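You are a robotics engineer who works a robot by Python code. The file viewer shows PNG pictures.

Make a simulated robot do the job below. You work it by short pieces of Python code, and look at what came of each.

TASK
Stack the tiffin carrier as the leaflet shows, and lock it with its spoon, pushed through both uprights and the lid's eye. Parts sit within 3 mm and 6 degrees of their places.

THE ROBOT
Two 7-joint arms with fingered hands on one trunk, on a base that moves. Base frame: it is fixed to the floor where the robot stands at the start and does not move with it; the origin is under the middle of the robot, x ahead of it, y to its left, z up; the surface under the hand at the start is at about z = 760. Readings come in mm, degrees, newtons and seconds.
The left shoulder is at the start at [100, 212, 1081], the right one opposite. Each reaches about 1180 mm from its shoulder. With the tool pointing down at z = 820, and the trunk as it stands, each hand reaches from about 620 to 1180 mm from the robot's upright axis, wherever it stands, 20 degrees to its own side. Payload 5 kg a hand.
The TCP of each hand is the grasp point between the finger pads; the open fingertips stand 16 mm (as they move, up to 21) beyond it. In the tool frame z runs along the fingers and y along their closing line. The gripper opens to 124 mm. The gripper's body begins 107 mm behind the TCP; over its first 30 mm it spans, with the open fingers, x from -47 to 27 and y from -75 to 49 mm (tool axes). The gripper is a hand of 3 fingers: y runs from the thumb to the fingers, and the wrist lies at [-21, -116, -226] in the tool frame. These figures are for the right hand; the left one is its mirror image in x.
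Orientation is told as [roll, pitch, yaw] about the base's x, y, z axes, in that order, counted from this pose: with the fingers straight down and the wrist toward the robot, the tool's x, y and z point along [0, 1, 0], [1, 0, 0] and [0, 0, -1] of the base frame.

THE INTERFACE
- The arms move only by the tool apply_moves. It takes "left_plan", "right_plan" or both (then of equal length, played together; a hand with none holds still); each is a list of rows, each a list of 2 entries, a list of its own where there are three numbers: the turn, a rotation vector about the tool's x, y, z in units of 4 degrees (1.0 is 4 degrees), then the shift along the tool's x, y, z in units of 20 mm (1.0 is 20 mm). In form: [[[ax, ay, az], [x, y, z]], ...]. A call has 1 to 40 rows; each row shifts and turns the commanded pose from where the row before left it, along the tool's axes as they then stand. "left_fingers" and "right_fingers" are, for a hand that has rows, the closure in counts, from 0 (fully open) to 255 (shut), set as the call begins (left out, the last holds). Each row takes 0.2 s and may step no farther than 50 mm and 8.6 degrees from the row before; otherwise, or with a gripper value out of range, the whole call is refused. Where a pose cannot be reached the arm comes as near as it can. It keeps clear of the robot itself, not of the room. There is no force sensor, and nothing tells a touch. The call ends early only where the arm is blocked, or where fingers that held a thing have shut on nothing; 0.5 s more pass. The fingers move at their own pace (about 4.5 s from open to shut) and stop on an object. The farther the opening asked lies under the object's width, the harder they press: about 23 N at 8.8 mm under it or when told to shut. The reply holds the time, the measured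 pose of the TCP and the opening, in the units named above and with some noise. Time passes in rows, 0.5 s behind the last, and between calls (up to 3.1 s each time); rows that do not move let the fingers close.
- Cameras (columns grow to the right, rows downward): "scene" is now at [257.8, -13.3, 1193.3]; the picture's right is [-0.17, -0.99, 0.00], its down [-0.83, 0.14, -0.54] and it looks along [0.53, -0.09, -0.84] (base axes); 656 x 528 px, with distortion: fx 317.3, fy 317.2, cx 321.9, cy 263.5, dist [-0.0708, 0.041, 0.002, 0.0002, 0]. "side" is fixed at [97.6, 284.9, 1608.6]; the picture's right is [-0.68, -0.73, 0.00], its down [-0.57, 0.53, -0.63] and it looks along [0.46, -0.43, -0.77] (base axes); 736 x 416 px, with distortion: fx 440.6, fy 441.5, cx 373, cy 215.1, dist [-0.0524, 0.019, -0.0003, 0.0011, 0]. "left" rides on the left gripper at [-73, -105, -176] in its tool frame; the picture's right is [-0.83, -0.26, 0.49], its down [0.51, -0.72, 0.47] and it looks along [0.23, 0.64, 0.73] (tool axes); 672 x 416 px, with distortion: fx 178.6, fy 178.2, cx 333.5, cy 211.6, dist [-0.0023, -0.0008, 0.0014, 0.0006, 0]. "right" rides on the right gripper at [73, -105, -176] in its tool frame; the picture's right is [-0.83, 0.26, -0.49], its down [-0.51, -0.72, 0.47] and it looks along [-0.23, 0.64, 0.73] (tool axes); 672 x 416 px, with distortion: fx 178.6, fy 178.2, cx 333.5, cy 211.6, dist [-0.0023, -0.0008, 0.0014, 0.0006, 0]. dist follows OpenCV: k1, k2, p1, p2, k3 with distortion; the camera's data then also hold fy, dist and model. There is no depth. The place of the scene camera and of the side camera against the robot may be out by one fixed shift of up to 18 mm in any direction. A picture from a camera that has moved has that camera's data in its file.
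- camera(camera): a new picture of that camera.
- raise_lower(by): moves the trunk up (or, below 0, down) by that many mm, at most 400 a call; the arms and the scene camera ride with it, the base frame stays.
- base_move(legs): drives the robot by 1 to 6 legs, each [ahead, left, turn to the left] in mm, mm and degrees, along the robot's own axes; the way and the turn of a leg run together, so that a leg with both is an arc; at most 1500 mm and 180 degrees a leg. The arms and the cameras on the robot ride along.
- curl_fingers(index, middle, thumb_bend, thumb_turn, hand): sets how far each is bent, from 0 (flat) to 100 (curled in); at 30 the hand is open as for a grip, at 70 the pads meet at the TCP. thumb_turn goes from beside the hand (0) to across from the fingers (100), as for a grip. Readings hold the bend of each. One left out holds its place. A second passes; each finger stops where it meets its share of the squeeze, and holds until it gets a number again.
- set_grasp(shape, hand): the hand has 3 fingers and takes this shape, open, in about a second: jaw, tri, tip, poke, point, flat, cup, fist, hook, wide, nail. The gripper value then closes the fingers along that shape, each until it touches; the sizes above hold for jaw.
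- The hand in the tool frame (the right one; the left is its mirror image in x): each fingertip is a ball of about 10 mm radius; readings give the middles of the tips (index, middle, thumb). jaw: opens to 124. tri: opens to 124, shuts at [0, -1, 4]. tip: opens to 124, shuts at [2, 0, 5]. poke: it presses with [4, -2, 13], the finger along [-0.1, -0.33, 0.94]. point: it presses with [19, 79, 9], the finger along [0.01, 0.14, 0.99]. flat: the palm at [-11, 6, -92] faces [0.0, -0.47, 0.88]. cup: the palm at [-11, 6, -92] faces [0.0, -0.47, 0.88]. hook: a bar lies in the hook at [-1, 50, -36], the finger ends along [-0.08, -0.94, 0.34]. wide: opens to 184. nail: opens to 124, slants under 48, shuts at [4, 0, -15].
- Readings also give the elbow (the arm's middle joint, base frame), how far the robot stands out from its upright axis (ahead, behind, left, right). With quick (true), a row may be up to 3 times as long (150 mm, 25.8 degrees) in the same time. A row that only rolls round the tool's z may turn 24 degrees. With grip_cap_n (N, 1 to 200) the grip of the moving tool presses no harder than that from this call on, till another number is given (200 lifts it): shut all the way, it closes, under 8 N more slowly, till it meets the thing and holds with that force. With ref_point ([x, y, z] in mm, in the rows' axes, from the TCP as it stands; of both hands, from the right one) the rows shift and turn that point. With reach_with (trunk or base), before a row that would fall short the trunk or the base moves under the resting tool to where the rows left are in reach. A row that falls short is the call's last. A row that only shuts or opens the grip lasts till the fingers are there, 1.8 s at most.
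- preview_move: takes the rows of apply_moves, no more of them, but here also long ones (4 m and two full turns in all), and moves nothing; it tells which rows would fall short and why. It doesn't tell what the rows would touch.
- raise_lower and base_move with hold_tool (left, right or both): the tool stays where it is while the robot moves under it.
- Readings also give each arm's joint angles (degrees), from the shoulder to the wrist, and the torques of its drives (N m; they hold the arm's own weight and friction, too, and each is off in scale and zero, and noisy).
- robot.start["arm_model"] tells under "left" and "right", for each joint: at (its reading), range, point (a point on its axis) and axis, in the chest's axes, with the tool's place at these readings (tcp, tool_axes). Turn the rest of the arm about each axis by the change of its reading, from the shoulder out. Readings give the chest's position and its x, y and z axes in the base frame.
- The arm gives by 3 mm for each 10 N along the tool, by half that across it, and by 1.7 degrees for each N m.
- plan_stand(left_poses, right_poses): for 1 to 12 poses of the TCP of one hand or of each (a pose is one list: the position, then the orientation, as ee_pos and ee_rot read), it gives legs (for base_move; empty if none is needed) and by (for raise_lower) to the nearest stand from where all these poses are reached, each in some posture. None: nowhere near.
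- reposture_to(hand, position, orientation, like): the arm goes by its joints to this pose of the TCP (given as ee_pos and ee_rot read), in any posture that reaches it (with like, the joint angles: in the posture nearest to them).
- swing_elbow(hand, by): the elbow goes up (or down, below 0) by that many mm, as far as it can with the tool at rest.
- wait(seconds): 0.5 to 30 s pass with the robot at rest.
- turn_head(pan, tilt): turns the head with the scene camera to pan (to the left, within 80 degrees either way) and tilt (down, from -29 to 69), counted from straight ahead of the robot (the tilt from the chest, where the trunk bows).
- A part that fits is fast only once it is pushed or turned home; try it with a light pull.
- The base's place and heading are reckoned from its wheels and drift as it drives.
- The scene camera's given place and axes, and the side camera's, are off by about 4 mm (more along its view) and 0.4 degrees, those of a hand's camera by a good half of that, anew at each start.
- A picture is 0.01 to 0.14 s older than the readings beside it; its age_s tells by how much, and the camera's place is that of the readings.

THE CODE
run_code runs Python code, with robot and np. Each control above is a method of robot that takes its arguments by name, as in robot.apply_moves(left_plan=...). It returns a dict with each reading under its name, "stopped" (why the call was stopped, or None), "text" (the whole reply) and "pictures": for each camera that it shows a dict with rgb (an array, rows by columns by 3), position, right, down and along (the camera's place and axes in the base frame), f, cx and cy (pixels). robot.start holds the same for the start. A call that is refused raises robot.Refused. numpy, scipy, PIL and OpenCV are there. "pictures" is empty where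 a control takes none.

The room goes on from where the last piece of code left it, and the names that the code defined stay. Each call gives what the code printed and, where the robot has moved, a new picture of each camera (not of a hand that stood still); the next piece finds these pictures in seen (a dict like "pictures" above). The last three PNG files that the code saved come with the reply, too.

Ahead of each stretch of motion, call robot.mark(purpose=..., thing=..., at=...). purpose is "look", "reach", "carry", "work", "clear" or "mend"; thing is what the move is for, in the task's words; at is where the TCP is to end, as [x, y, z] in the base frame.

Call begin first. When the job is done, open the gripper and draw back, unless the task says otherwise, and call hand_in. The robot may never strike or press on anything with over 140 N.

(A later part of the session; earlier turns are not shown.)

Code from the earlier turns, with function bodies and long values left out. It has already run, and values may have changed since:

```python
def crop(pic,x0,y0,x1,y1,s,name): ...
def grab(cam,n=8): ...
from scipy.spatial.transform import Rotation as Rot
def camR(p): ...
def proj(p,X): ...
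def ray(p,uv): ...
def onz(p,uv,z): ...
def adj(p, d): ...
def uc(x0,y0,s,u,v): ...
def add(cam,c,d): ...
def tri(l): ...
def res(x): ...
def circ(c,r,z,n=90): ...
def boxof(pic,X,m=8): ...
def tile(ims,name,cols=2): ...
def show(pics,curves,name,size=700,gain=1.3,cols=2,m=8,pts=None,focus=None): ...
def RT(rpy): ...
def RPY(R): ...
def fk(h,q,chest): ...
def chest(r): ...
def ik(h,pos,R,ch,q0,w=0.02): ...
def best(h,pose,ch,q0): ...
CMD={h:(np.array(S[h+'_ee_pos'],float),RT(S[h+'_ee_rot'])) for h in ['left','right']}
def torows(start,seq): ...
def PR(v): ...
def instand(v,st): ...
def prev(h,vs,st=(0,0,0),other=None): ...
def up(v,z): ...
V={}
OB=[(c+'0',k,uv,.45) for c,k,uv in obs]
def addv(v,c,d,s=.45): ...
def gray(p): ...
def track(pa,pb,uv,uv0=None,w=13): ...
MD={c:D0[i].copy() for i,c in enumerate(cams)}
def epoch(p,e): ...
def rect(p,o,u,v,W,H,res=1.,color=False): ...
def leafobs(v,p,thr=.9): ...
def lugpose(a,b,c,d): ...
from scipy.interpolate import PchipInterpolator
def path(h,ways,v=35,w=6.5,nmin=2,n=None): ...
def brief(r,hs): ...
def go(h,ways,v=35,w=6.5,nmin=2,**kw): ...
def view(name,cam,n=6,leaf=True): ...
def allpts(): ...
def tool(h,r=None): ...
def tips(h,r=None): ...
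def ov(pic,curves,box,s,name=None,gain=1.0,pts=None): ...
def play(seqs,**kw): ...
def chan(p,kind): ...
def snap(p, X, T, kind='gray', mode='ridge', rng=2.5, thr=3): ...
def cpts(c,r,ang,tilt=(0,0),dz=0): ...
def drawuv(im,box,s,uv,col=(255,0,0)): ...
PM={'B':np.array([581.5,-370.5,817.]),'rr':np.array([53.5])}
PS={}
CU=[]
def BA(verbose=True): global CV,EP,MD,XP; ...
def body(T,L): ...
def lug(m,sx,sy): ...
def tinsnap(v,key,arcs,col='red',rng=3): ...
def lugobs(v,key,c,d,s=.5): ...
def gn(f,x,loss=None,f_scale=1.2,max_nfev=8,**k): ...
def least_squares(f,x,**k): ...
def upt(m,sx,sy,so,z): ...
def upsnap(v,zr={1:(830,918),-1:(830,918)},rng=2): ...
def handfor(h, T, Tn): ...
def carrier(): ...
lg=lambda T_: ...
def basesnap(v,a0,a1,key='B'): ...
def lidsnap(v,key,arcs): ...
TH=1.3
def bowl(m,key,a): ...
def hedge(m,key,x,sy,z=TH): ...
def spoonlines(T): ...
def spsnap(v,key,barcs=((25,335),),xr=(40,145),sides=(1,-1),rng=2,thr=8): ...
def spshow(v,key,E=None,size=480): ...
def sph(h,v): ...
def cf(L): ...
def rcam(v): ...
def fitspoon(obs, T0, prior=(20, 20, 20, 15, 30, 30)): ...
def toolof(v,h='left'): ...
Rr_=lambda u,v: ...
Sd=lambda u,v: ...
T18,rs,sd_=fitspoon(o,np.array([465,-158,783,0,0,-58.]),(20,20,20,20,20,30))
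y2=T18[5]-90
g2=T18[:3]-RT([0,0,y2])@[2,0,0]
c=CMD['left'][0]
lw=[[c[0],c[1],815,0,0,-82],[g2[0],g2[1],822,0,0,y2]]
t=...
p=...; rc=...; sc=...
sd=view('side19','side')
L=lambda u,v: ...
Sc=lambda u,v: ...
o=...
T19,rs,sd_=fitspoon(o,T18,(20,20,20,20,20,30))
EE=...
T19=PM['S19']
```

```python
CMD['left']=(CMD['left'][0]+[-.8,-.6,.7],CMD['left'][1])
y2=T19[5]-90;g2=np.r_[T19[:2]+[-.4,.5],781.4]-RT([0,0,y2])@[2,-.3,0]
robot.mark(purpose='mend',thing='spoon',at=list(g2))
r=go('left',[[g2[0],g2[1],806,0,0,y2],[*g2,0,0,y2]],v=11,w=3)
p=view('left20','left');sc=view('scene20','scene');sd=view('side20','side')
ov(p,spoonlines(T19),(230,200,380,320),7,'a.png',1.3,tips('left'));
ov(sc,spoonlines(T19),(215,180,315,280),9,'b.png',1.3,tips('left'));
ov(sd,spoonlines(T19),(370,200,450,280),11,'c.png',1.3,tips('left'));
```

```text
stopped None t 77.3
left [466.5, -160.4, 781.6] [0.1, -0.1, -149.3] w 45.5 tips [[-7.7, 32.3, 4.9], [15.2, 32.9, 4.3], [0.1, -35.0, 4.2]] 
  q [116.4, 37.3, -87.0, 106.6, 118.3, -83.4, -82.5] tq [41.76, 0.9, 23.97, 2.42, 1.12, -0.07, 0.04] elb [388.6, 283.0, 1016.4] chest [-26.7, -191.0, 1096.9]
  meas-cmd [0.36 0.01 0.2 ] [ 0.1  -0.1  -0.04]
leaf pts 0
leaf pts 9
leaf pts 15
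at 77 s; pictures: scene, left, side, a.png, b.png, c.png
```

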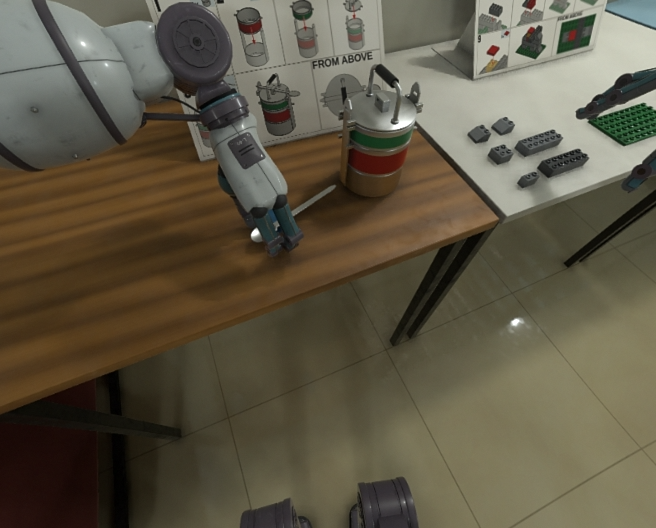

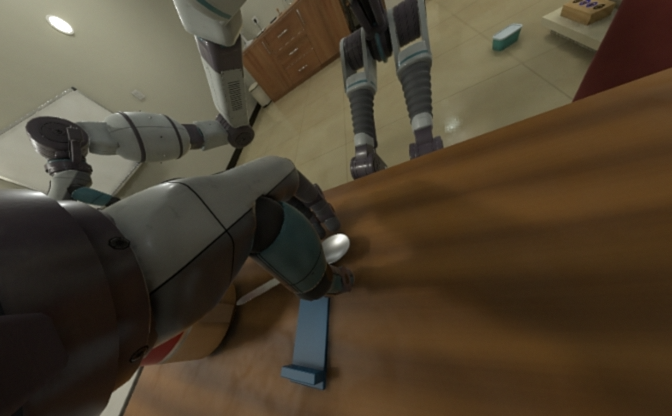

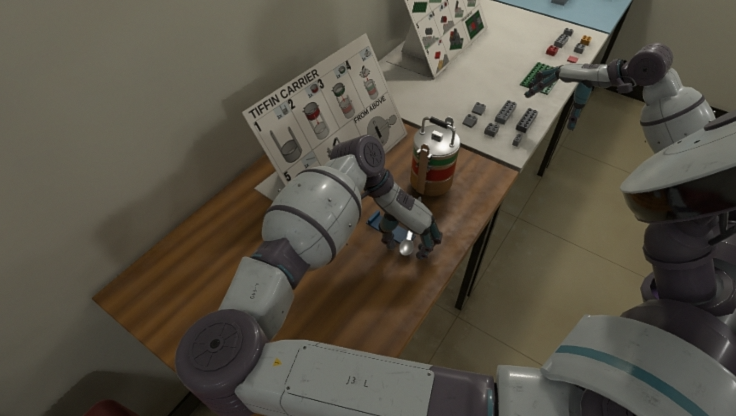

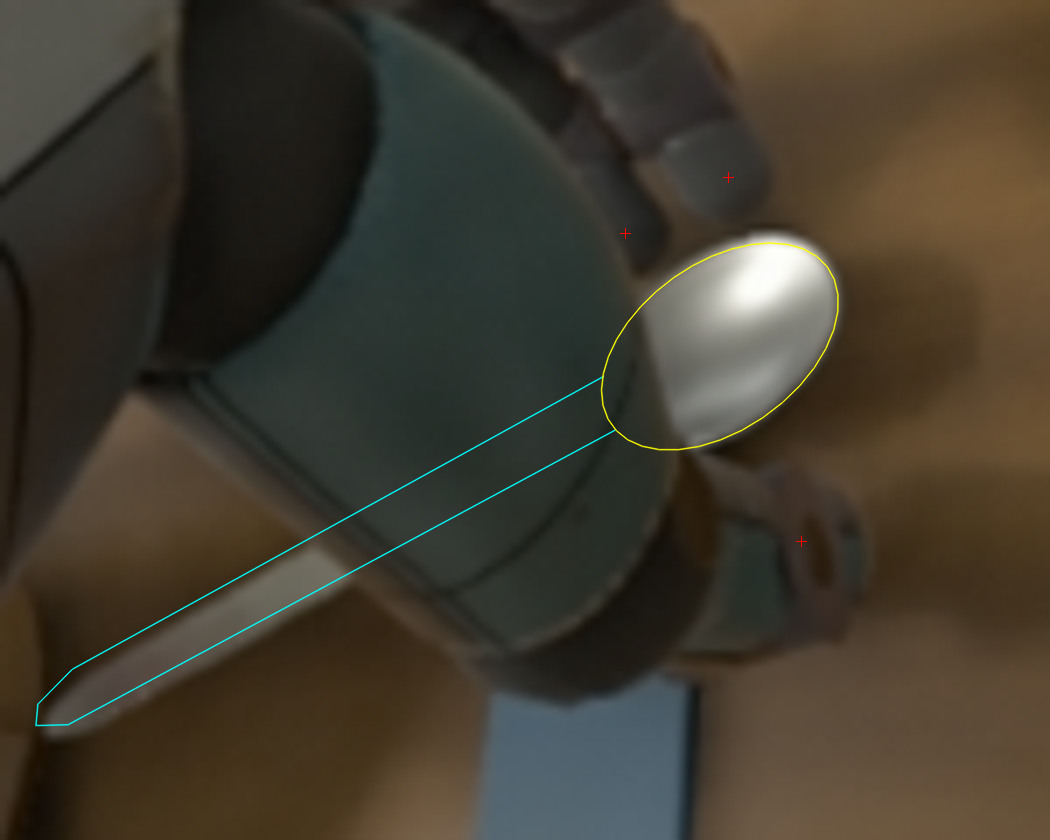

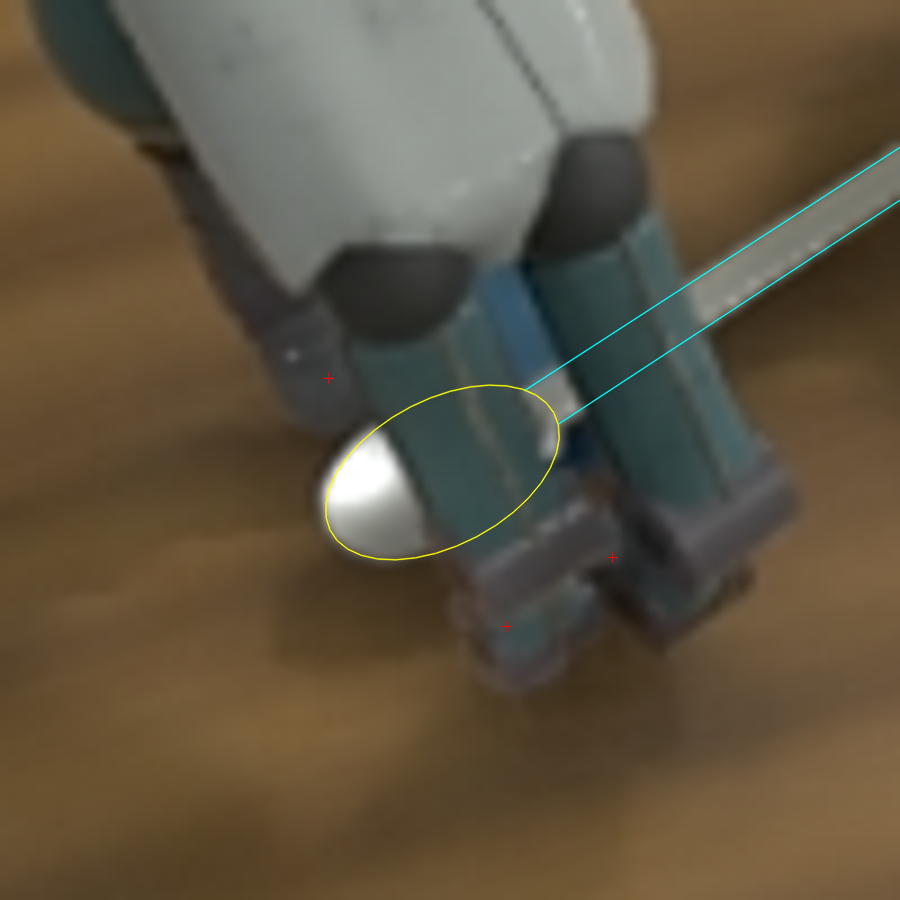

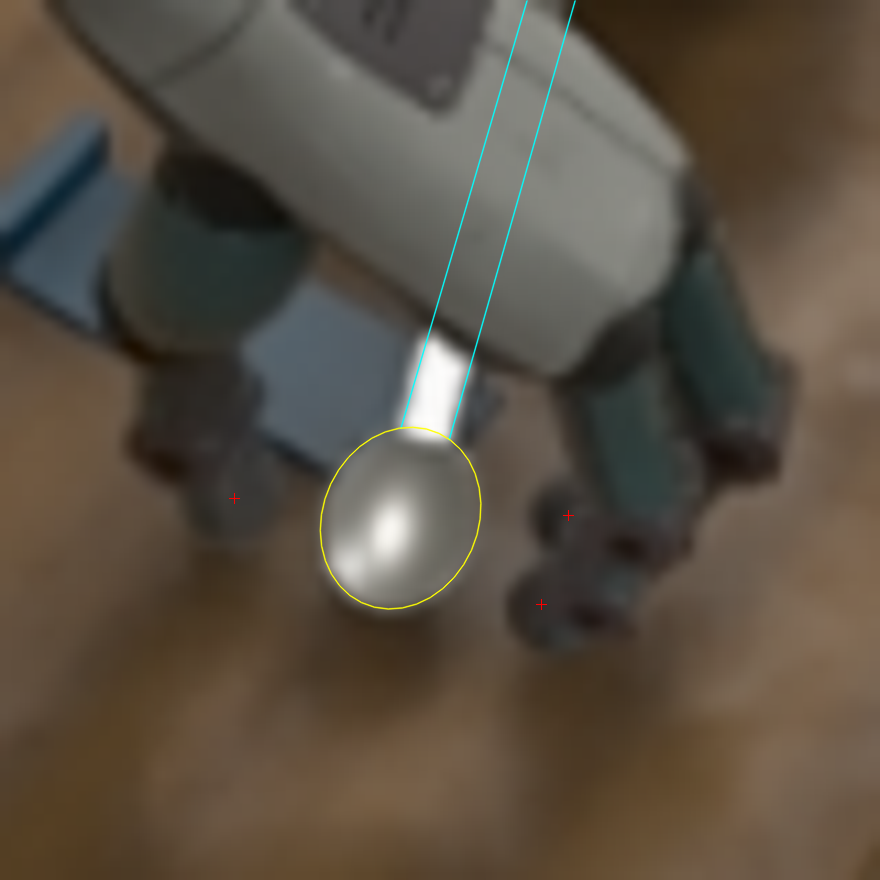

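```python
r=play({'left':[CMD['left']]},left_fingers=207,grip_cap_n=6);print(r['left_bend'])
p=adj(grab('left'),MD['left']);sd=adj(grab('side'),MD['side'])
ov(p,spoonlines(T19),(230,200,380,320),7,'a.png',1.3,tips('left'));
ov(sd,spoonlines(T19),(370,200,450,280),11,'c.png',1.3,tips('left'));
```

```text
stopped None t 78.5
left [466.6, -160.3, 781.9] [0.2, 0.0, -149.3] w 23.1 tips [[-6.9, 19.5, 4.9], [15.5, 20.9, 4.6], [-0.8, -20.2, 3.3]] 
  q [116.4, 37.3, -87.0, 106.6, 118.3, -83.4, -82.5] tq [42.5, 0.0, 23.18, 0.04, 1.23, -0.26, 0.04] elb [388.6, 283.0, 1016.4] chest [-26.8, -191.0, 1096.9]
  meas-cmd [0.46 0.11 0.5 ] [ 0.2   0.   -0.04]
[63.0, 63.0, 62.0, 100.0]
at 79 s; pictures: scene, left, side, a.png, c.png
```

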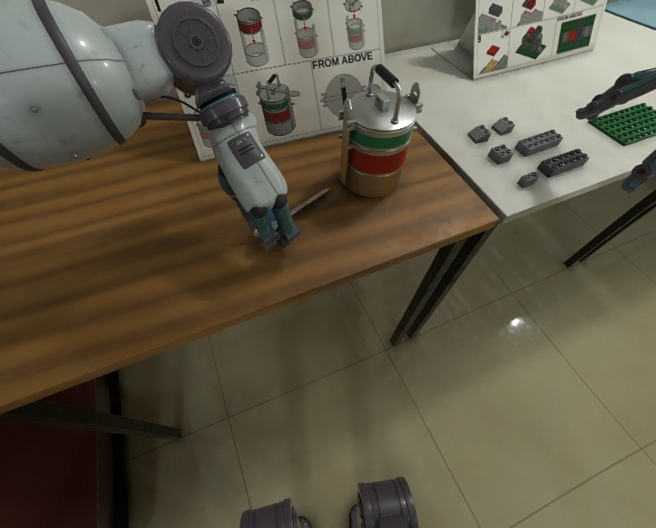

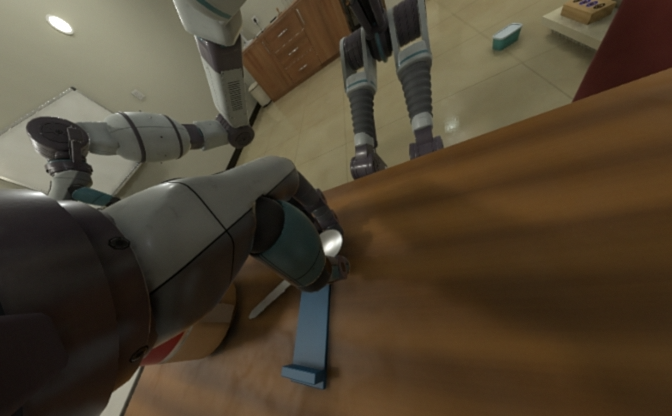

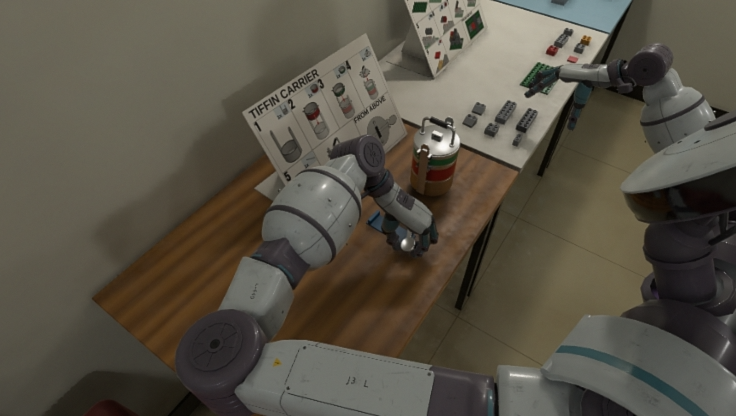

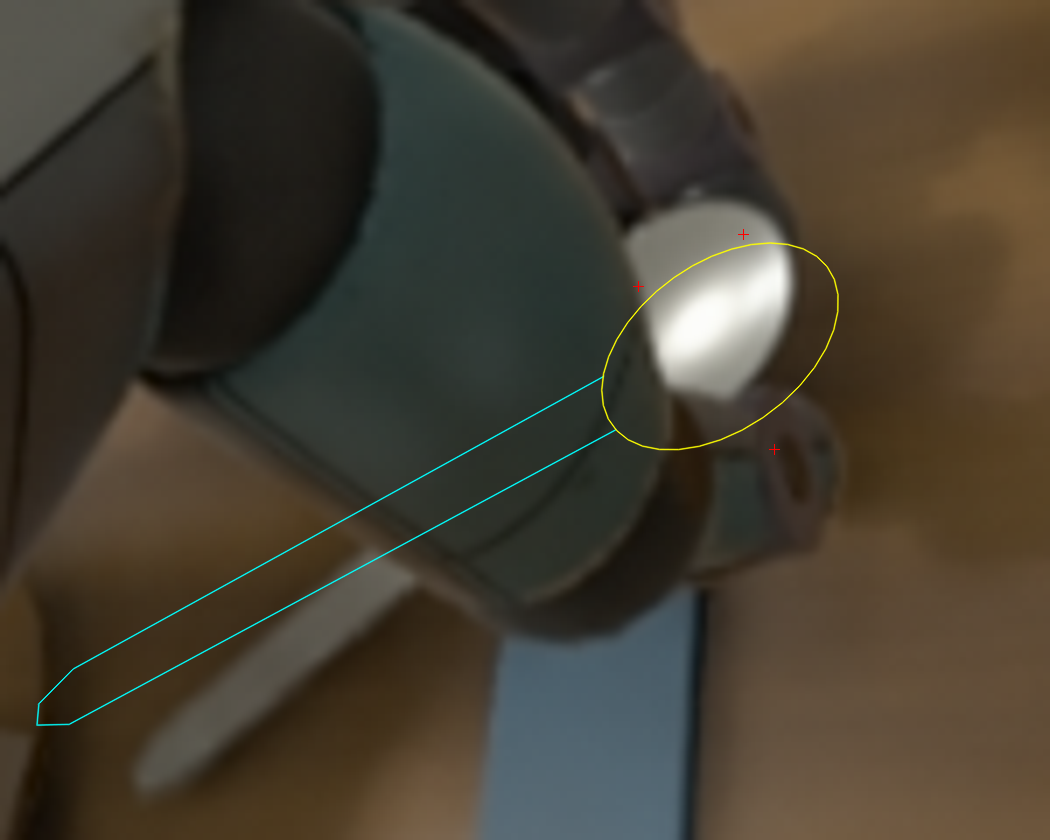

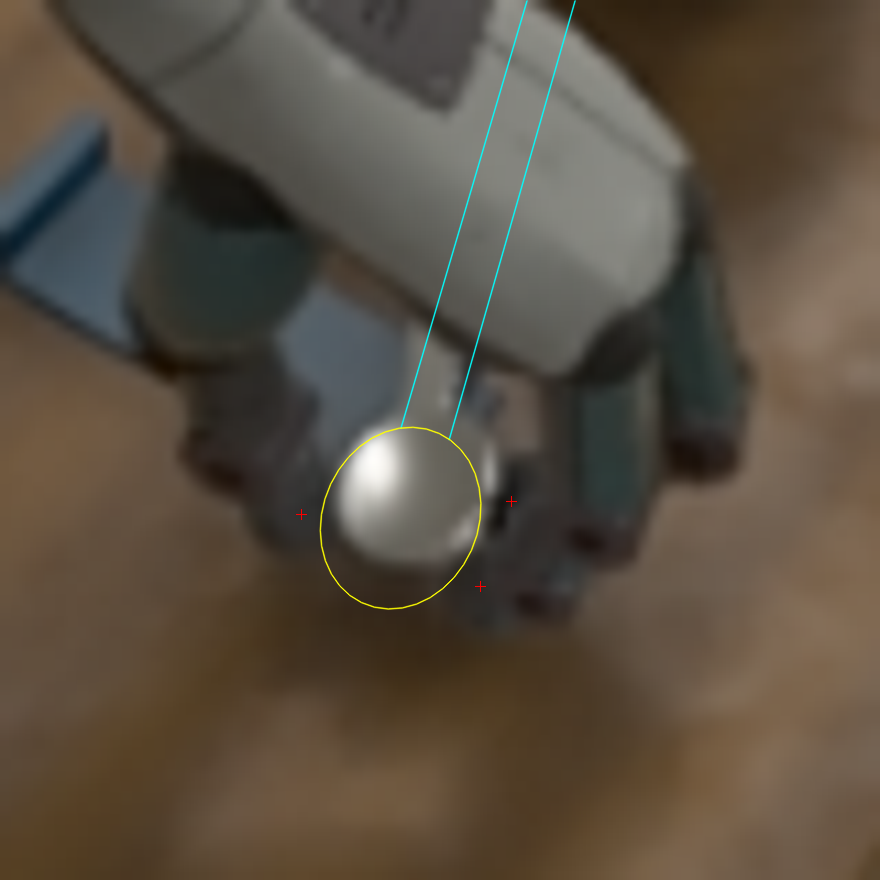

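```python
pm=p
r=robot.wait(seconds=.5);last=r;brief(r,['left'])
p=view('left21','left');sc=view('scene21','scene');sd=view('side21','side');rc=view('right21','right')
print(np.abs(p['rgb']-pm['rgb']).max())
ov(p,[],(230,200,380,330),7,'a.png',1.3);
tile([ov(sc,[],(235,170,345,260),8,None,1.3),ov(rc,[],(0,80,110,170),8,None,1.3)],'b.png',1)
ov(sd,[],(370,200,450,280),11,'c.png',1.3);
```

```text
stopped None t 79.2
left [466.6, -160.3, 781.9] [0.2, 0.0, -149.3] w 24.2 tips [[-8.0, 21.3, 5.3], [15.5, 20.9, 4.6], [0.5, -22.4, 2.4]] 
  q [116.4, 37.3, -87.0, 106.6, 118.3, -83.4, -82.5] tq [42.9, 0.65, 22.78, 1.29, 1.42, -0.13, 0.1] elb [388.6, 283.0, 1016.4] chest [-26.8, -191.0, 1096.9]
leaf pts 0
leaf pts 9
leaf pts 15
leaf pts 8
102.08333333333334
at 79 s; pictures: scene, side, a.png, b.png, c.png
```

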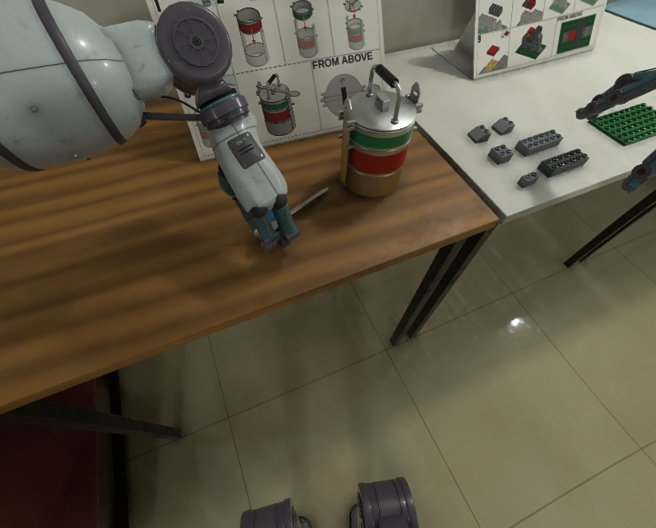

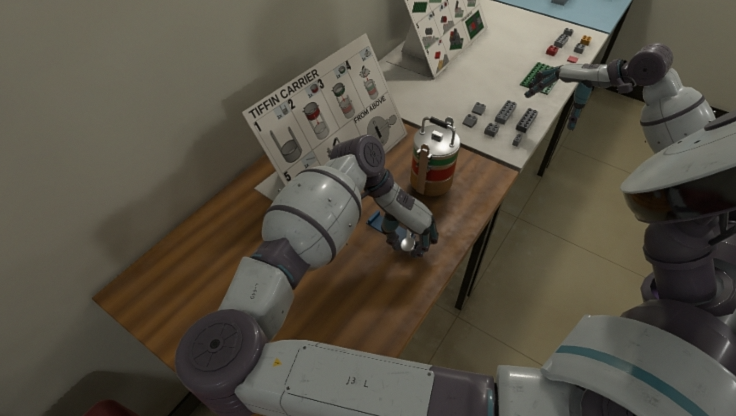

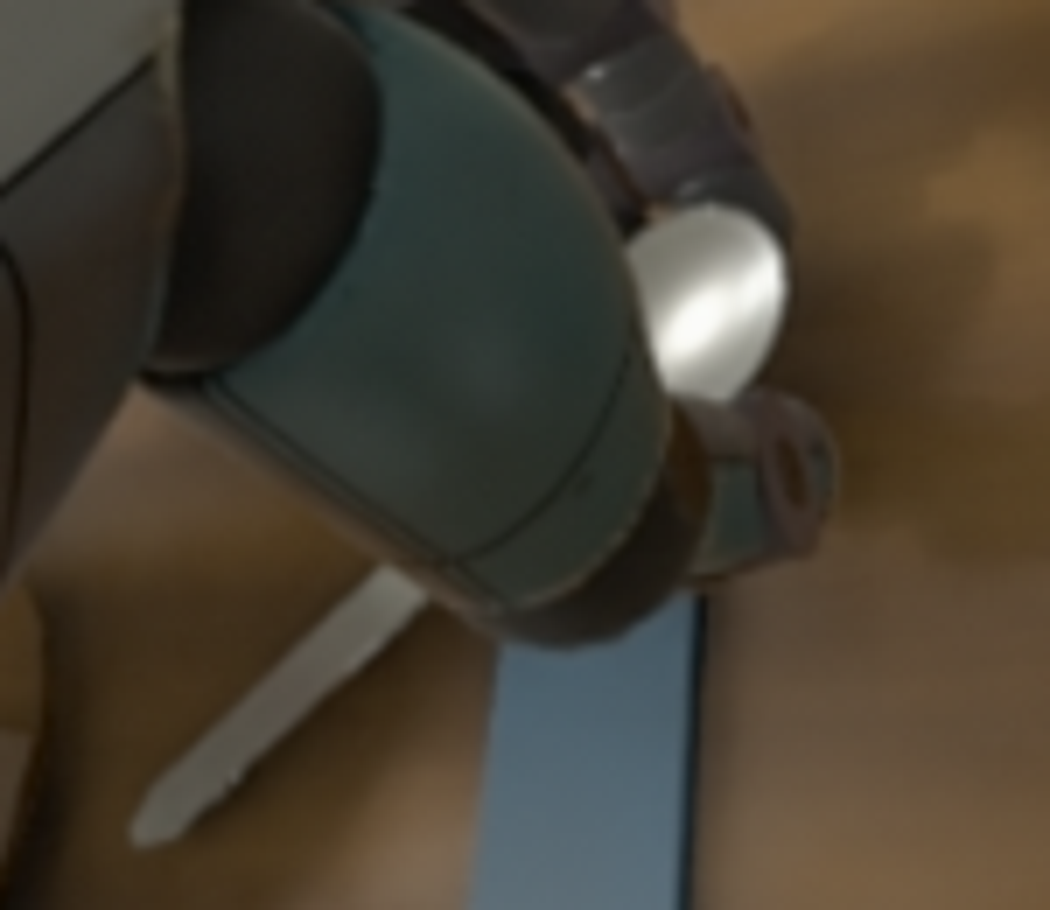

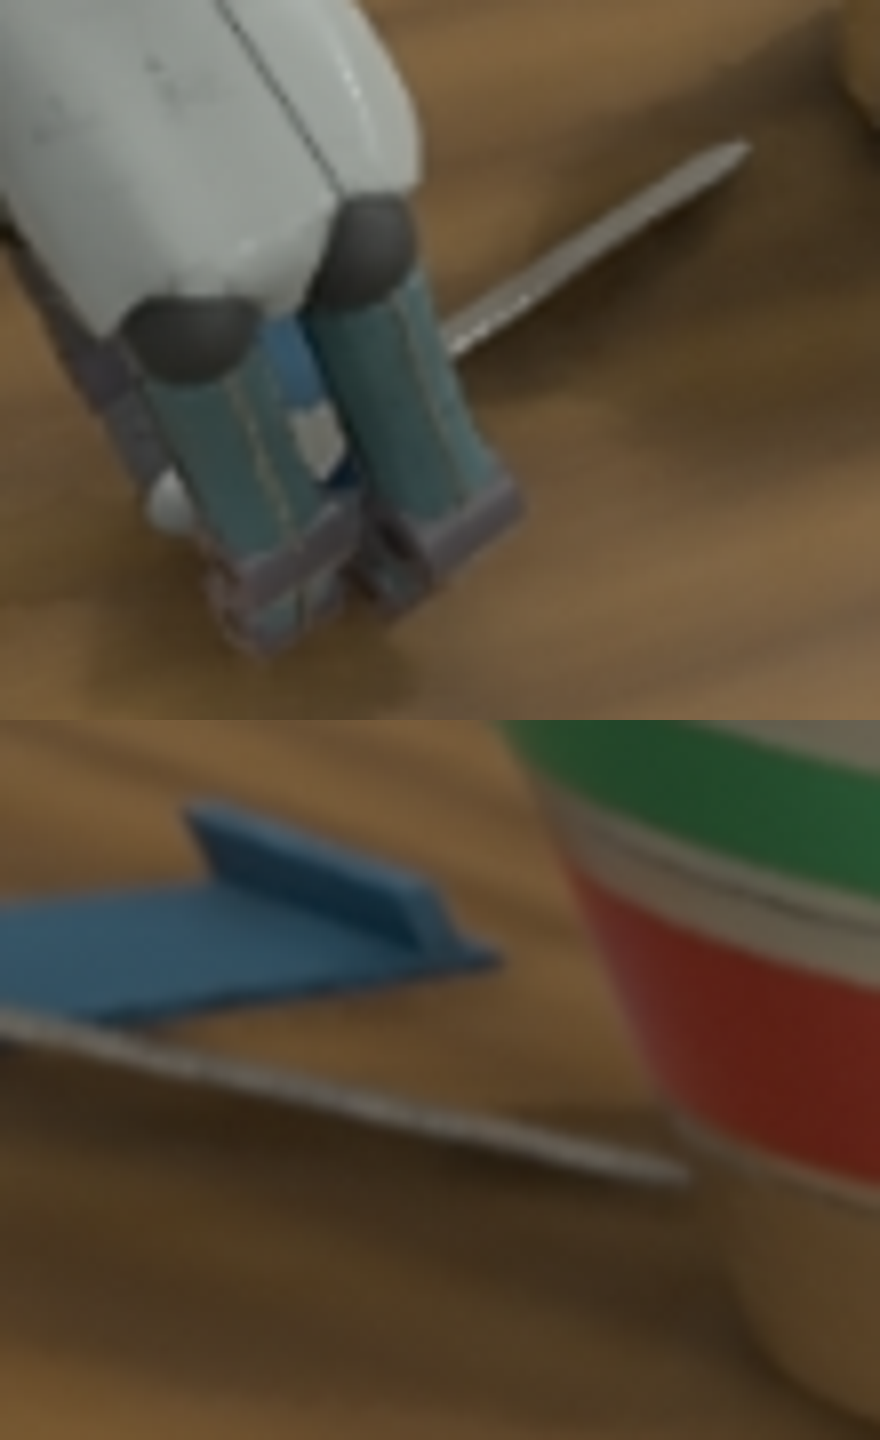

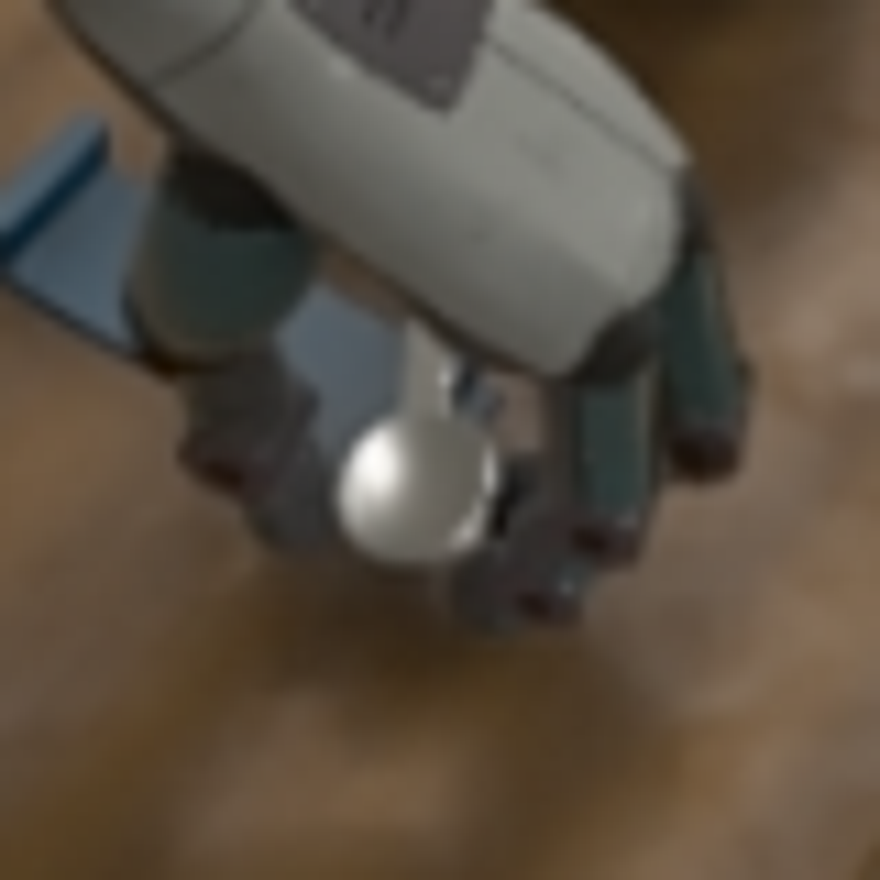

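```python
L=lambda u,v:uc(230,200,7,u,v);Sc=lambda u,v:uc(235,170,8,u,v);Rr_=lambda u,v:uc(0,80,8,u,v-720);Sd=lambda u,v:uc(370,200,11,u,v)
o=[(sc,'tip',Sc(748,143)),(p,'tip',L(133,838)),(rc,'tip',Rr_(690,1172)),(p,'e-',L(385,568)),(p,'e+',L(425,598)),(p,'e-',L(180,762)),(sc,'e+',Sc(447,328))]+[(p,'bowl',L(*u)) for u in[(786,280),(712,205),(632,245),(760,226),(765,345),(735,393)]]+[(sd,'bowl',Sd(*u)) for u in[(338,495),(415,563),(497,480),(370,428),(470,538)]]+[(sc,'bowl',Sc(*u)) for u in[(146,508),(180,536)]]
T21,rs,sd_=fitspoon(o,T19,(20,20,20,30,30,30));print(T21,rs,sd_)
def Mof(T): return (Rot.from_rotvec(np.radians([T[3],T[4],0]))*Rot.from_euler('z',T[5],degrees=True)).as_matrix()
print('yaw,pitch,roll',Rot.from_matrix(Mof(T21)).as_euler('ZYX',degrees=True))
X=body(T21,[[0,0,0],[0,16,0],[0,-16,0],[45,0,0],[159,0,0]]);print(X);P_,R_=tool('left');print((X-P_)@R_)
ov(p,spoonlines(T21),(230,200,380,330),7,'a.png',1.3,tips('left'));
```

```text
[ 466.83 -166.05  788.1     0.31   14.89  -49.4 ] [-0.62  0.02  0.    0.01  3.4   0.53 -0.53 -0.09 -0.19  0.86  0.33  0.14  0.04 -0.64 -0.27  0.09  0.1  -0.12  0.13  0.23  0.06 -0.24 -0.1 ] [0.3  0.45 0.52 1.39 1.57 0.28]
yaw,pitch,roll [-50.37   9.86 -11.21]
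[[ 466.83 -166.05  788.1 ]
 [ 478.58 -155.63  785.04]
 [ 455.08 -176.47  791.17]
 [ 495.11 -200.2   780.39]
 [ 566.74 -286.7   760.86]]
[[  5.08   2.74  -6.18]
 [  2.11 -12.68  -3.13]
 [  8.06  18.16  -9.24]
 [ 48.85  -4.14   1.68]
 [159.74 -21.57  21.6 ]]
at 79 s; pictures: a.png
```

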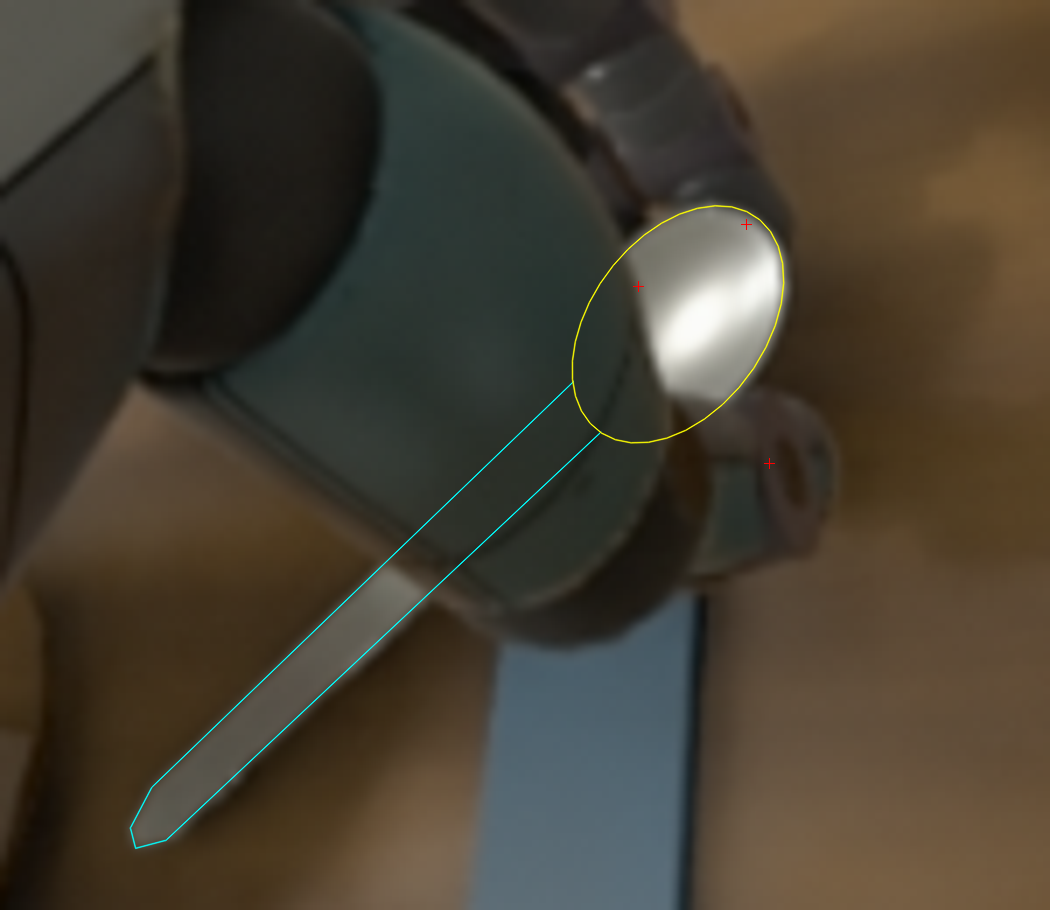

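```python
def Rflat(yaw,pitch,th):
    M=Rot.from_euler('ZYX',[yaw,pitch,0],degrees=True).as_matrix();t=np.radians(th)
    x=M[:,0];y=-M[:,1]*np.cos(t)-M[:,2]*np.sin(t);return np.c_[x,y,np.cross(x,y)]
def interp(h,keys,v=30,w=6,n=None,start=None):
    # smooth way through poses (p,R)
    ks=[start or CMD[h]]+list(keys);P_=np.array([k[0] for k in ks]);Q=Rot.from_matrix([k[1] for k in ks]).as_quat()
    for i in range(1,len(Q)):
        if Q[i]@Q[i-1]<0: Q[i]*=-1
    an=np.degrees(2*np.arccos(np.clip((Q[1:]*Q[:-1]).sum(1),-1,1)));d=np.maximum(np.linalg.norm(np.diff(P_,axis=0),axis=1)/v,an/w)+1e-6
    s=np.r_[0,np.cumsum(d)];F=PchipInterpolator(s,np.c_[P_,Q]);n=n or max(2,int(np.ceil(s[-1]*1.3)));t=np.arange(1,n+1)/n;t=.5*t+.5*(3*t*t-2*t**3)
    return [(x[:3],Rot.from_quat(x[3:]).as_matrix()) for x in F(t*s[-1])]
keys=[(np.array([470,-163,793.]),Rflat(-50,8,25)),(np.array([470,-163,793.]),Rflat(-50,8,52)),(np.array([475,-155,850.]),Rflat(-55,5,60)),(cf([0,230,921])[0],Rflat(-77.7,0,90)),(cf([0,230,921])[0],Rflat(-77.7,0,100)),(cf([0,88,921])[0],Rflat(-77.7,0,100)),(cf([0,88,921])[0],Rflat(-77.7,0,90))]
print(robot.preview_move(left_plan=torows(CMD['left'],keys))['text'])
q=np.array(last['left_joint angles']);ch=chest(last);st=CMD['left']
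for k in keys:
    for P_,R_ in interp('left',[k],n=5,start=st): q,e=ik('left',P_,R_,ch,q)
    st=k;J=fk('left',q,ch)[2];print(q.round(0),round(e,1),'elbow',J[3].round(0),'wrist',J[5].round(0),'cam',(P_+R_@[-73,-105,-176]).round(0))
```

```text
every row is in reach
left fingertips at the last pose, as now bent (base frame): [[563.0, -277.0, 900.0], [568.0, -300.0, 900.0], [563.0, -285.0, 943.0]]
[126.  31. -95. 113. 102. -86. -58.] 0.0 elbow [ 421.  232. 1077.] wrist [ 514. -200. 1041.] cam [ 458. -116. 1005.]
[ 131.   21. -104.  119.   84.  -94.  -43.] 0.0 elbow [ 448.  159. 1118.] wrist [ 423. -272. 1018.] cam [ 384. -176.  992.]
[ 137.   21. -104.  125.   81.  -97.  -43.] 0.0 elbow [ 442.  161. 1162.] wrist [ 385. -267. 1060.] cam [ 360. -166. 1035.]
[ 146.   22. -115.  137.   48.  -98.  -50.] 0.0 elbow [ 424.  170. 1225.] wrist [ 314. -216. 1037.] cam [ 342. -113. 1026.]
[ 145.   18. -121.  138.   38. -105.  -45.] 0.0 elbow [ 436.  138. 1218.] wrist [ 297. -220.  996.] cam [ 327. -117.  994.]
[ 142.    3. -114.  121.   44. -105.  -48.] 0.0 elbow [ 456.   14. 1199.] wrist [ 328. -358.  996.] cam [ 357. -255.  994.]
[ 141.    7. -109.  121.   52. -100.  -52.] 0.0 elbow [ 456.   42. 1199.] wrist [ 344. -355. 1037.] cam [ 372. -252. 1026.]
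at 79 s; pictures: scene, side
```

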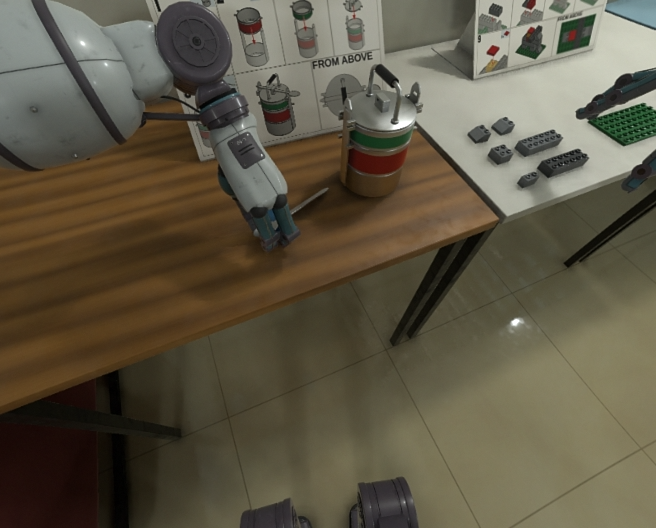

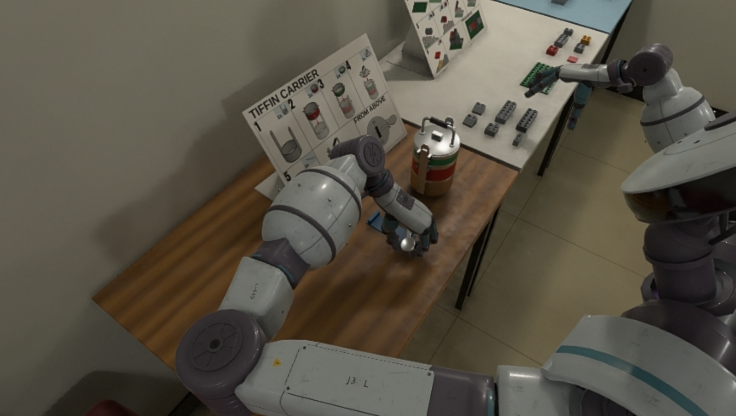

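```python
yawP,pitchP=-50.4,9.
Ms=Rot.from_euler('ZYX',[yawP,pitchP,0],degrees=True).as_matrix()
P_,R_=CMD['left'];F0=P_+R_@[3.75,21.2,5];print('finger balls in spoon frame',Ms.T@(F0-T21[:3]),F0)
def handF(F,R,yf): return (F-R@[3.75,yf,5],R)
R1=Rflat(-57.5,2,10)
Rm=Rot.from_matrix([R_,R1]).mean().as_matrix()
s=[handF(F0,R_,23.2),handF(F0,R_,25.4),handF(F0+Ms@[0,.7,0],Rm,26),handF(F0+Ms@[0,1.5,-.2],R1,26)]
robot.mark(purpose='mend',thing='spoon',at=[470,-163,795])
r=play({'left':s},left_fingers=186)
p=view('left22','left');sc=view('scene22','scene');sd=view('side22','side');rc=view('right22','right')
ov(p,spoonlines(T21),(230,200,380,330),7,'a.png',1.3);
tile([ov(sc,spoonlines(T21),(235,170,345,260),8,None,1.3),ov(rc,spoonlines(T21),(0,80,110,170),8,None,1.3)],'b.png',1)
ov(sd,spoonlines(T21),(370,200,450,280),11,'c.png',1.3);
```

```text
finger balls in spoon frame [ -2.46 -18.46 -12.24] [ 449.84 -174.47  776.4 ]
stopped None t 80.4
left [471.2, -156.7, 784.6] [-2.1, 10.1, -147.7] w 35.2 tips [[-7.5, 25.8, 4.9], [15.4, 26.1, 4.5], [0.1, -28.1, 3.2]] 
  q [119.8, 36.2, -89.2, 110.4, 110.4, -83.2, -74.5] tq [43.05, 0.09, 22.57, 0.55, 1.18, -0.25, 0.06] elb [395.3, 274.8, 1040.7] chest [-26.7, -190.8, 1096.9]
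  meas-cmd [ 1.2   0.62 -1.17] [-0.07  0.11  0.15]
code12:58: RuntimeWarning: overflow encountered in cast
  m=proj(p,X).astype(np.float32).reshape(gu.shape+(2,));src=np.asarray(p['rgb']).astype(np.float32) if color else gray(p)
leaf pts 0
leaf pts 8
leaf pts 16
leaf pts 8
at 80 s; pictures: scene, left, side, a.png, b.png, c.png
```

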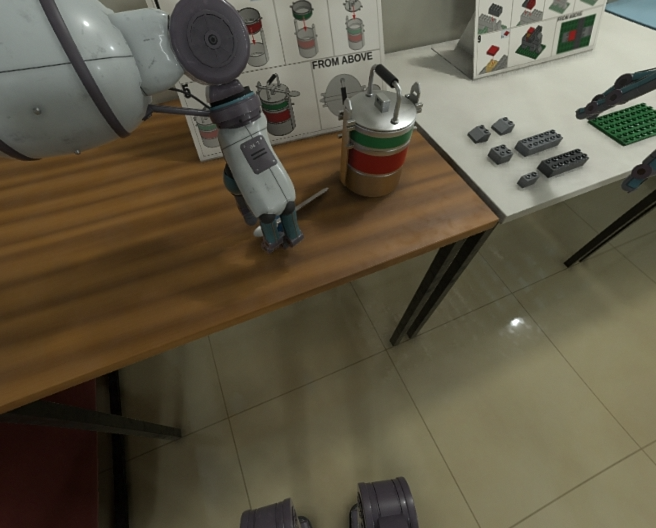

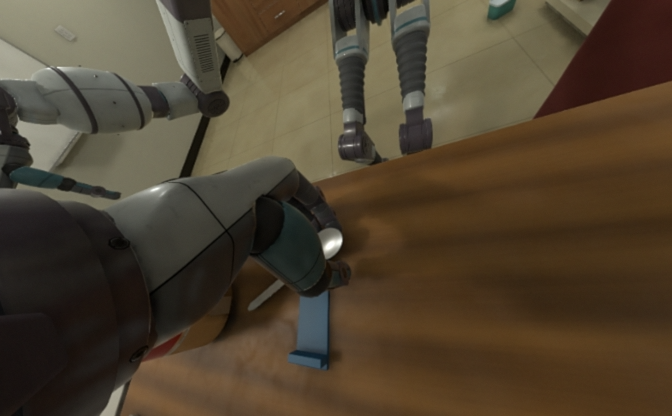

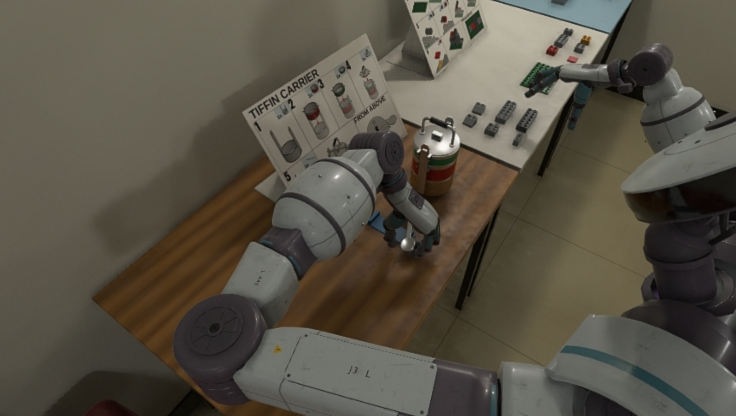

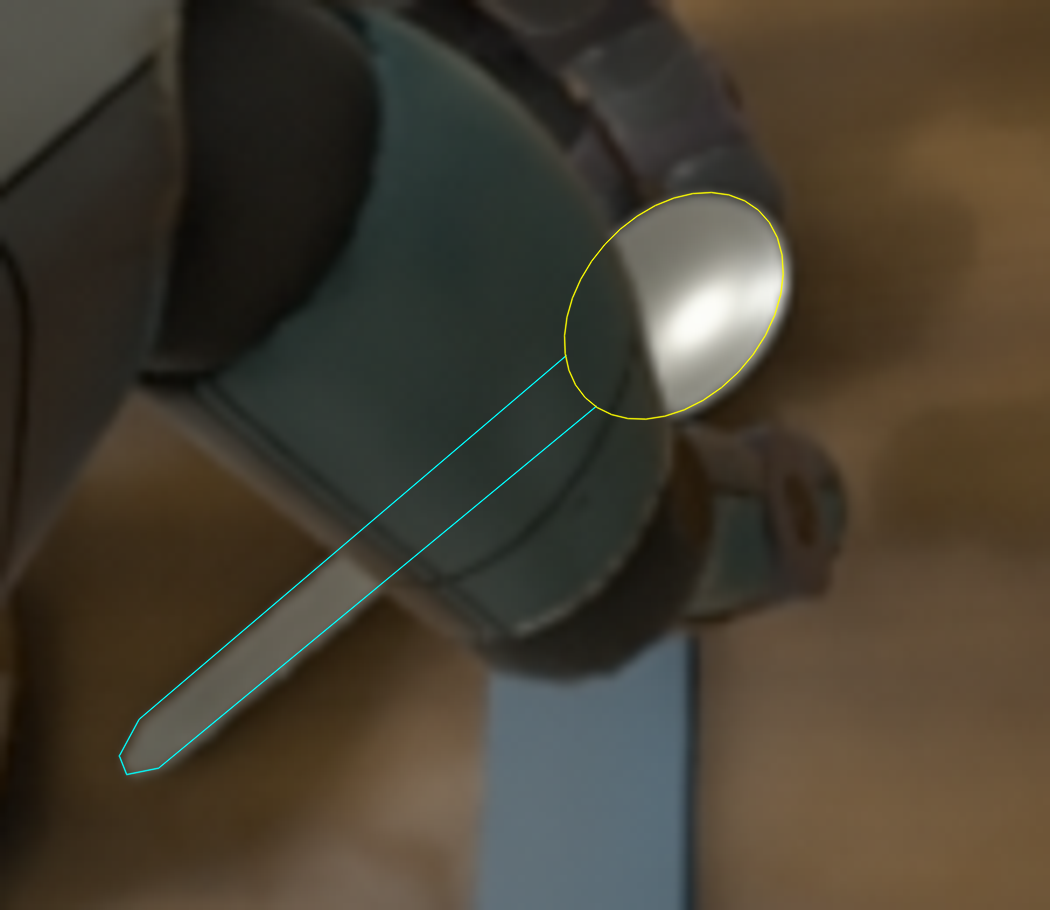

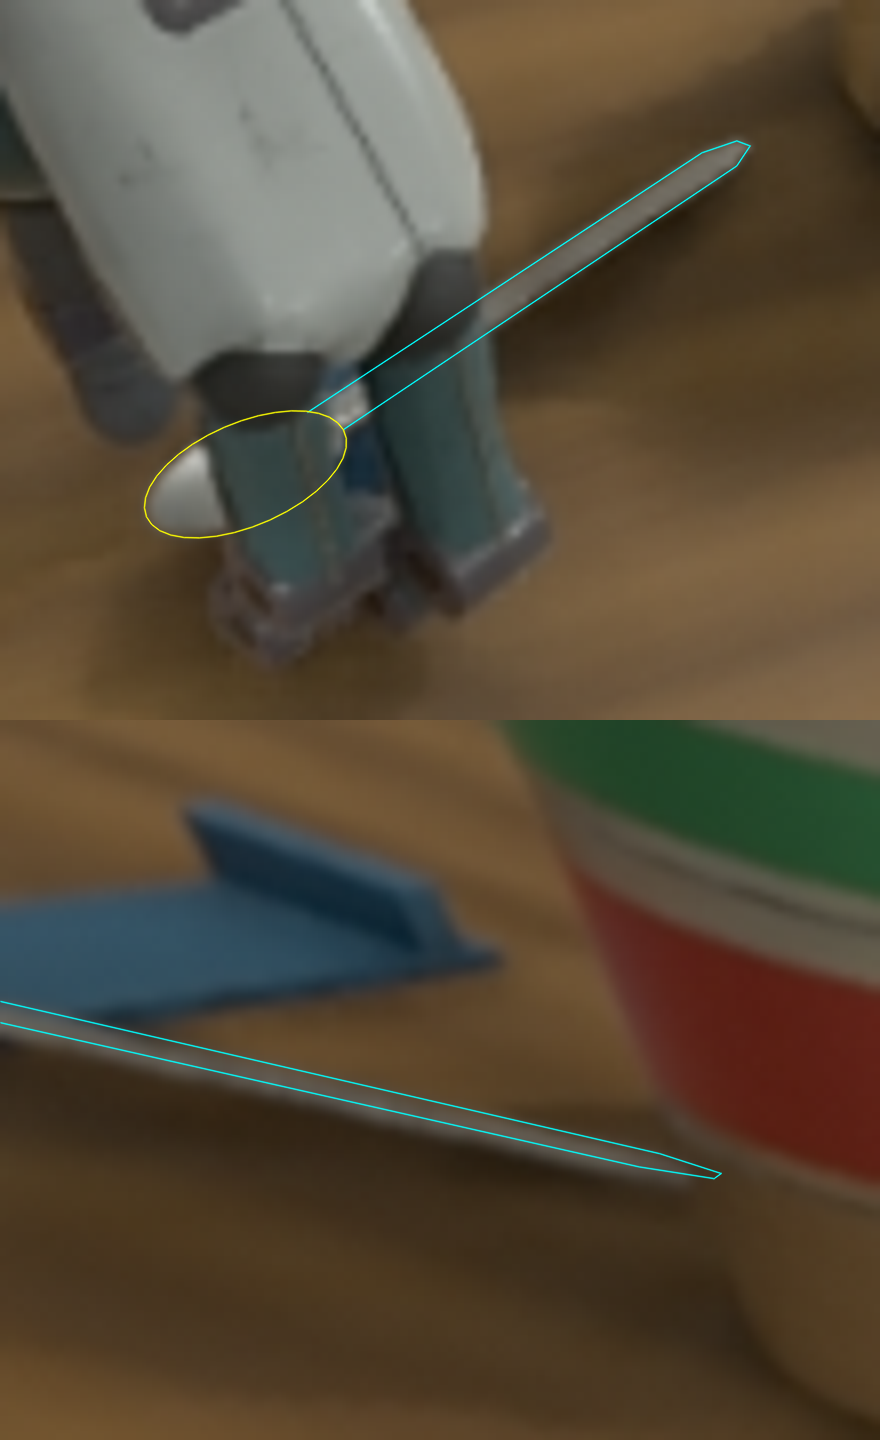

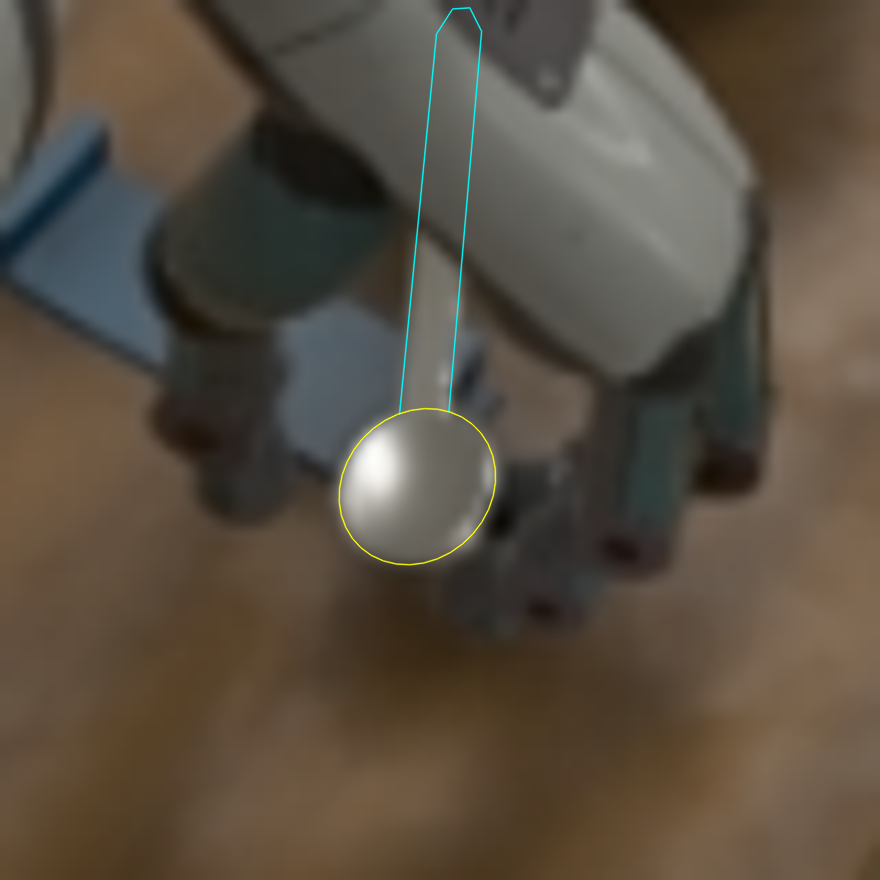

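```python
Fa=F0+Ms@[0,1.5,-.2];Fb=T21[:3]+Ms@[-2,-9,-12.3];print(Fa,Fb)
s=[]
for t in np.arange(1,10)/9:
    u=.5*t+.5*(3*t*t-2*t**3)
    s.append(handF(Fa+(Fb-Fa)*u**1.3,Rflat(-57.5+7.1*u,2+6*u,10+42*u),26))
robot.mark(purpose='mend',thing='spoon',at=list(s[-1][0]))
r=play({'left':s})
p=view('left23','left',leaf=False);sc=view('scene23','scene');sd=view('side23','side');rc=view('right23','right')
print((tips('left')-T21[:3])@Mof(T21),tips('left'))
ov(p,spoonlines(T21),(230,190,380,320),7,'a.png',1.3,tips('left'));
ov(sd,spoonlines(T21),(370,200,450,280),11,'c.png',1.3,tips('left'));
```

```text
[ 450.97 -173.49  776.2 ] [ 457.41 -168.78  776.27]
stopped None t 82.7
left [466.3, -161.5, 801.2] [-12.7, 51.0, -150.7] w 34.5 tips [[-7.5, 25.8, 4.9], [15.1, 24.2, 5.2], [0.1, -28.1, 3.2]] 
  q [131.6, 21.6, -102.9, 120.3, 84.7, -94.3, -43.0] tq [38.28, 0.11, 18.23, -1.35, -0.02, -0.62, -0.02] elb [445.5, 162.7, 1120.4] chest [-26.9, -190.9, 1096.9]
  meas-cmd [-0.13 -0.74  1.08] [ 0.16 -0.29 -0.2 ]
leaf pts 2
leaf pts 16
leaf pts 8
[[-12.83  -7.2  -12.93]
 [  9.73  -6.51 -10.94]
 [ -6.46  15.69  36.07]] [[ 450.16 -160.94  779.18]
 [ 465.36 -177.61  777.11]
 [ 483.56 -151.12  821.06]]
at 83 s; pictures: scene, left, side, a.png, c.png
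```

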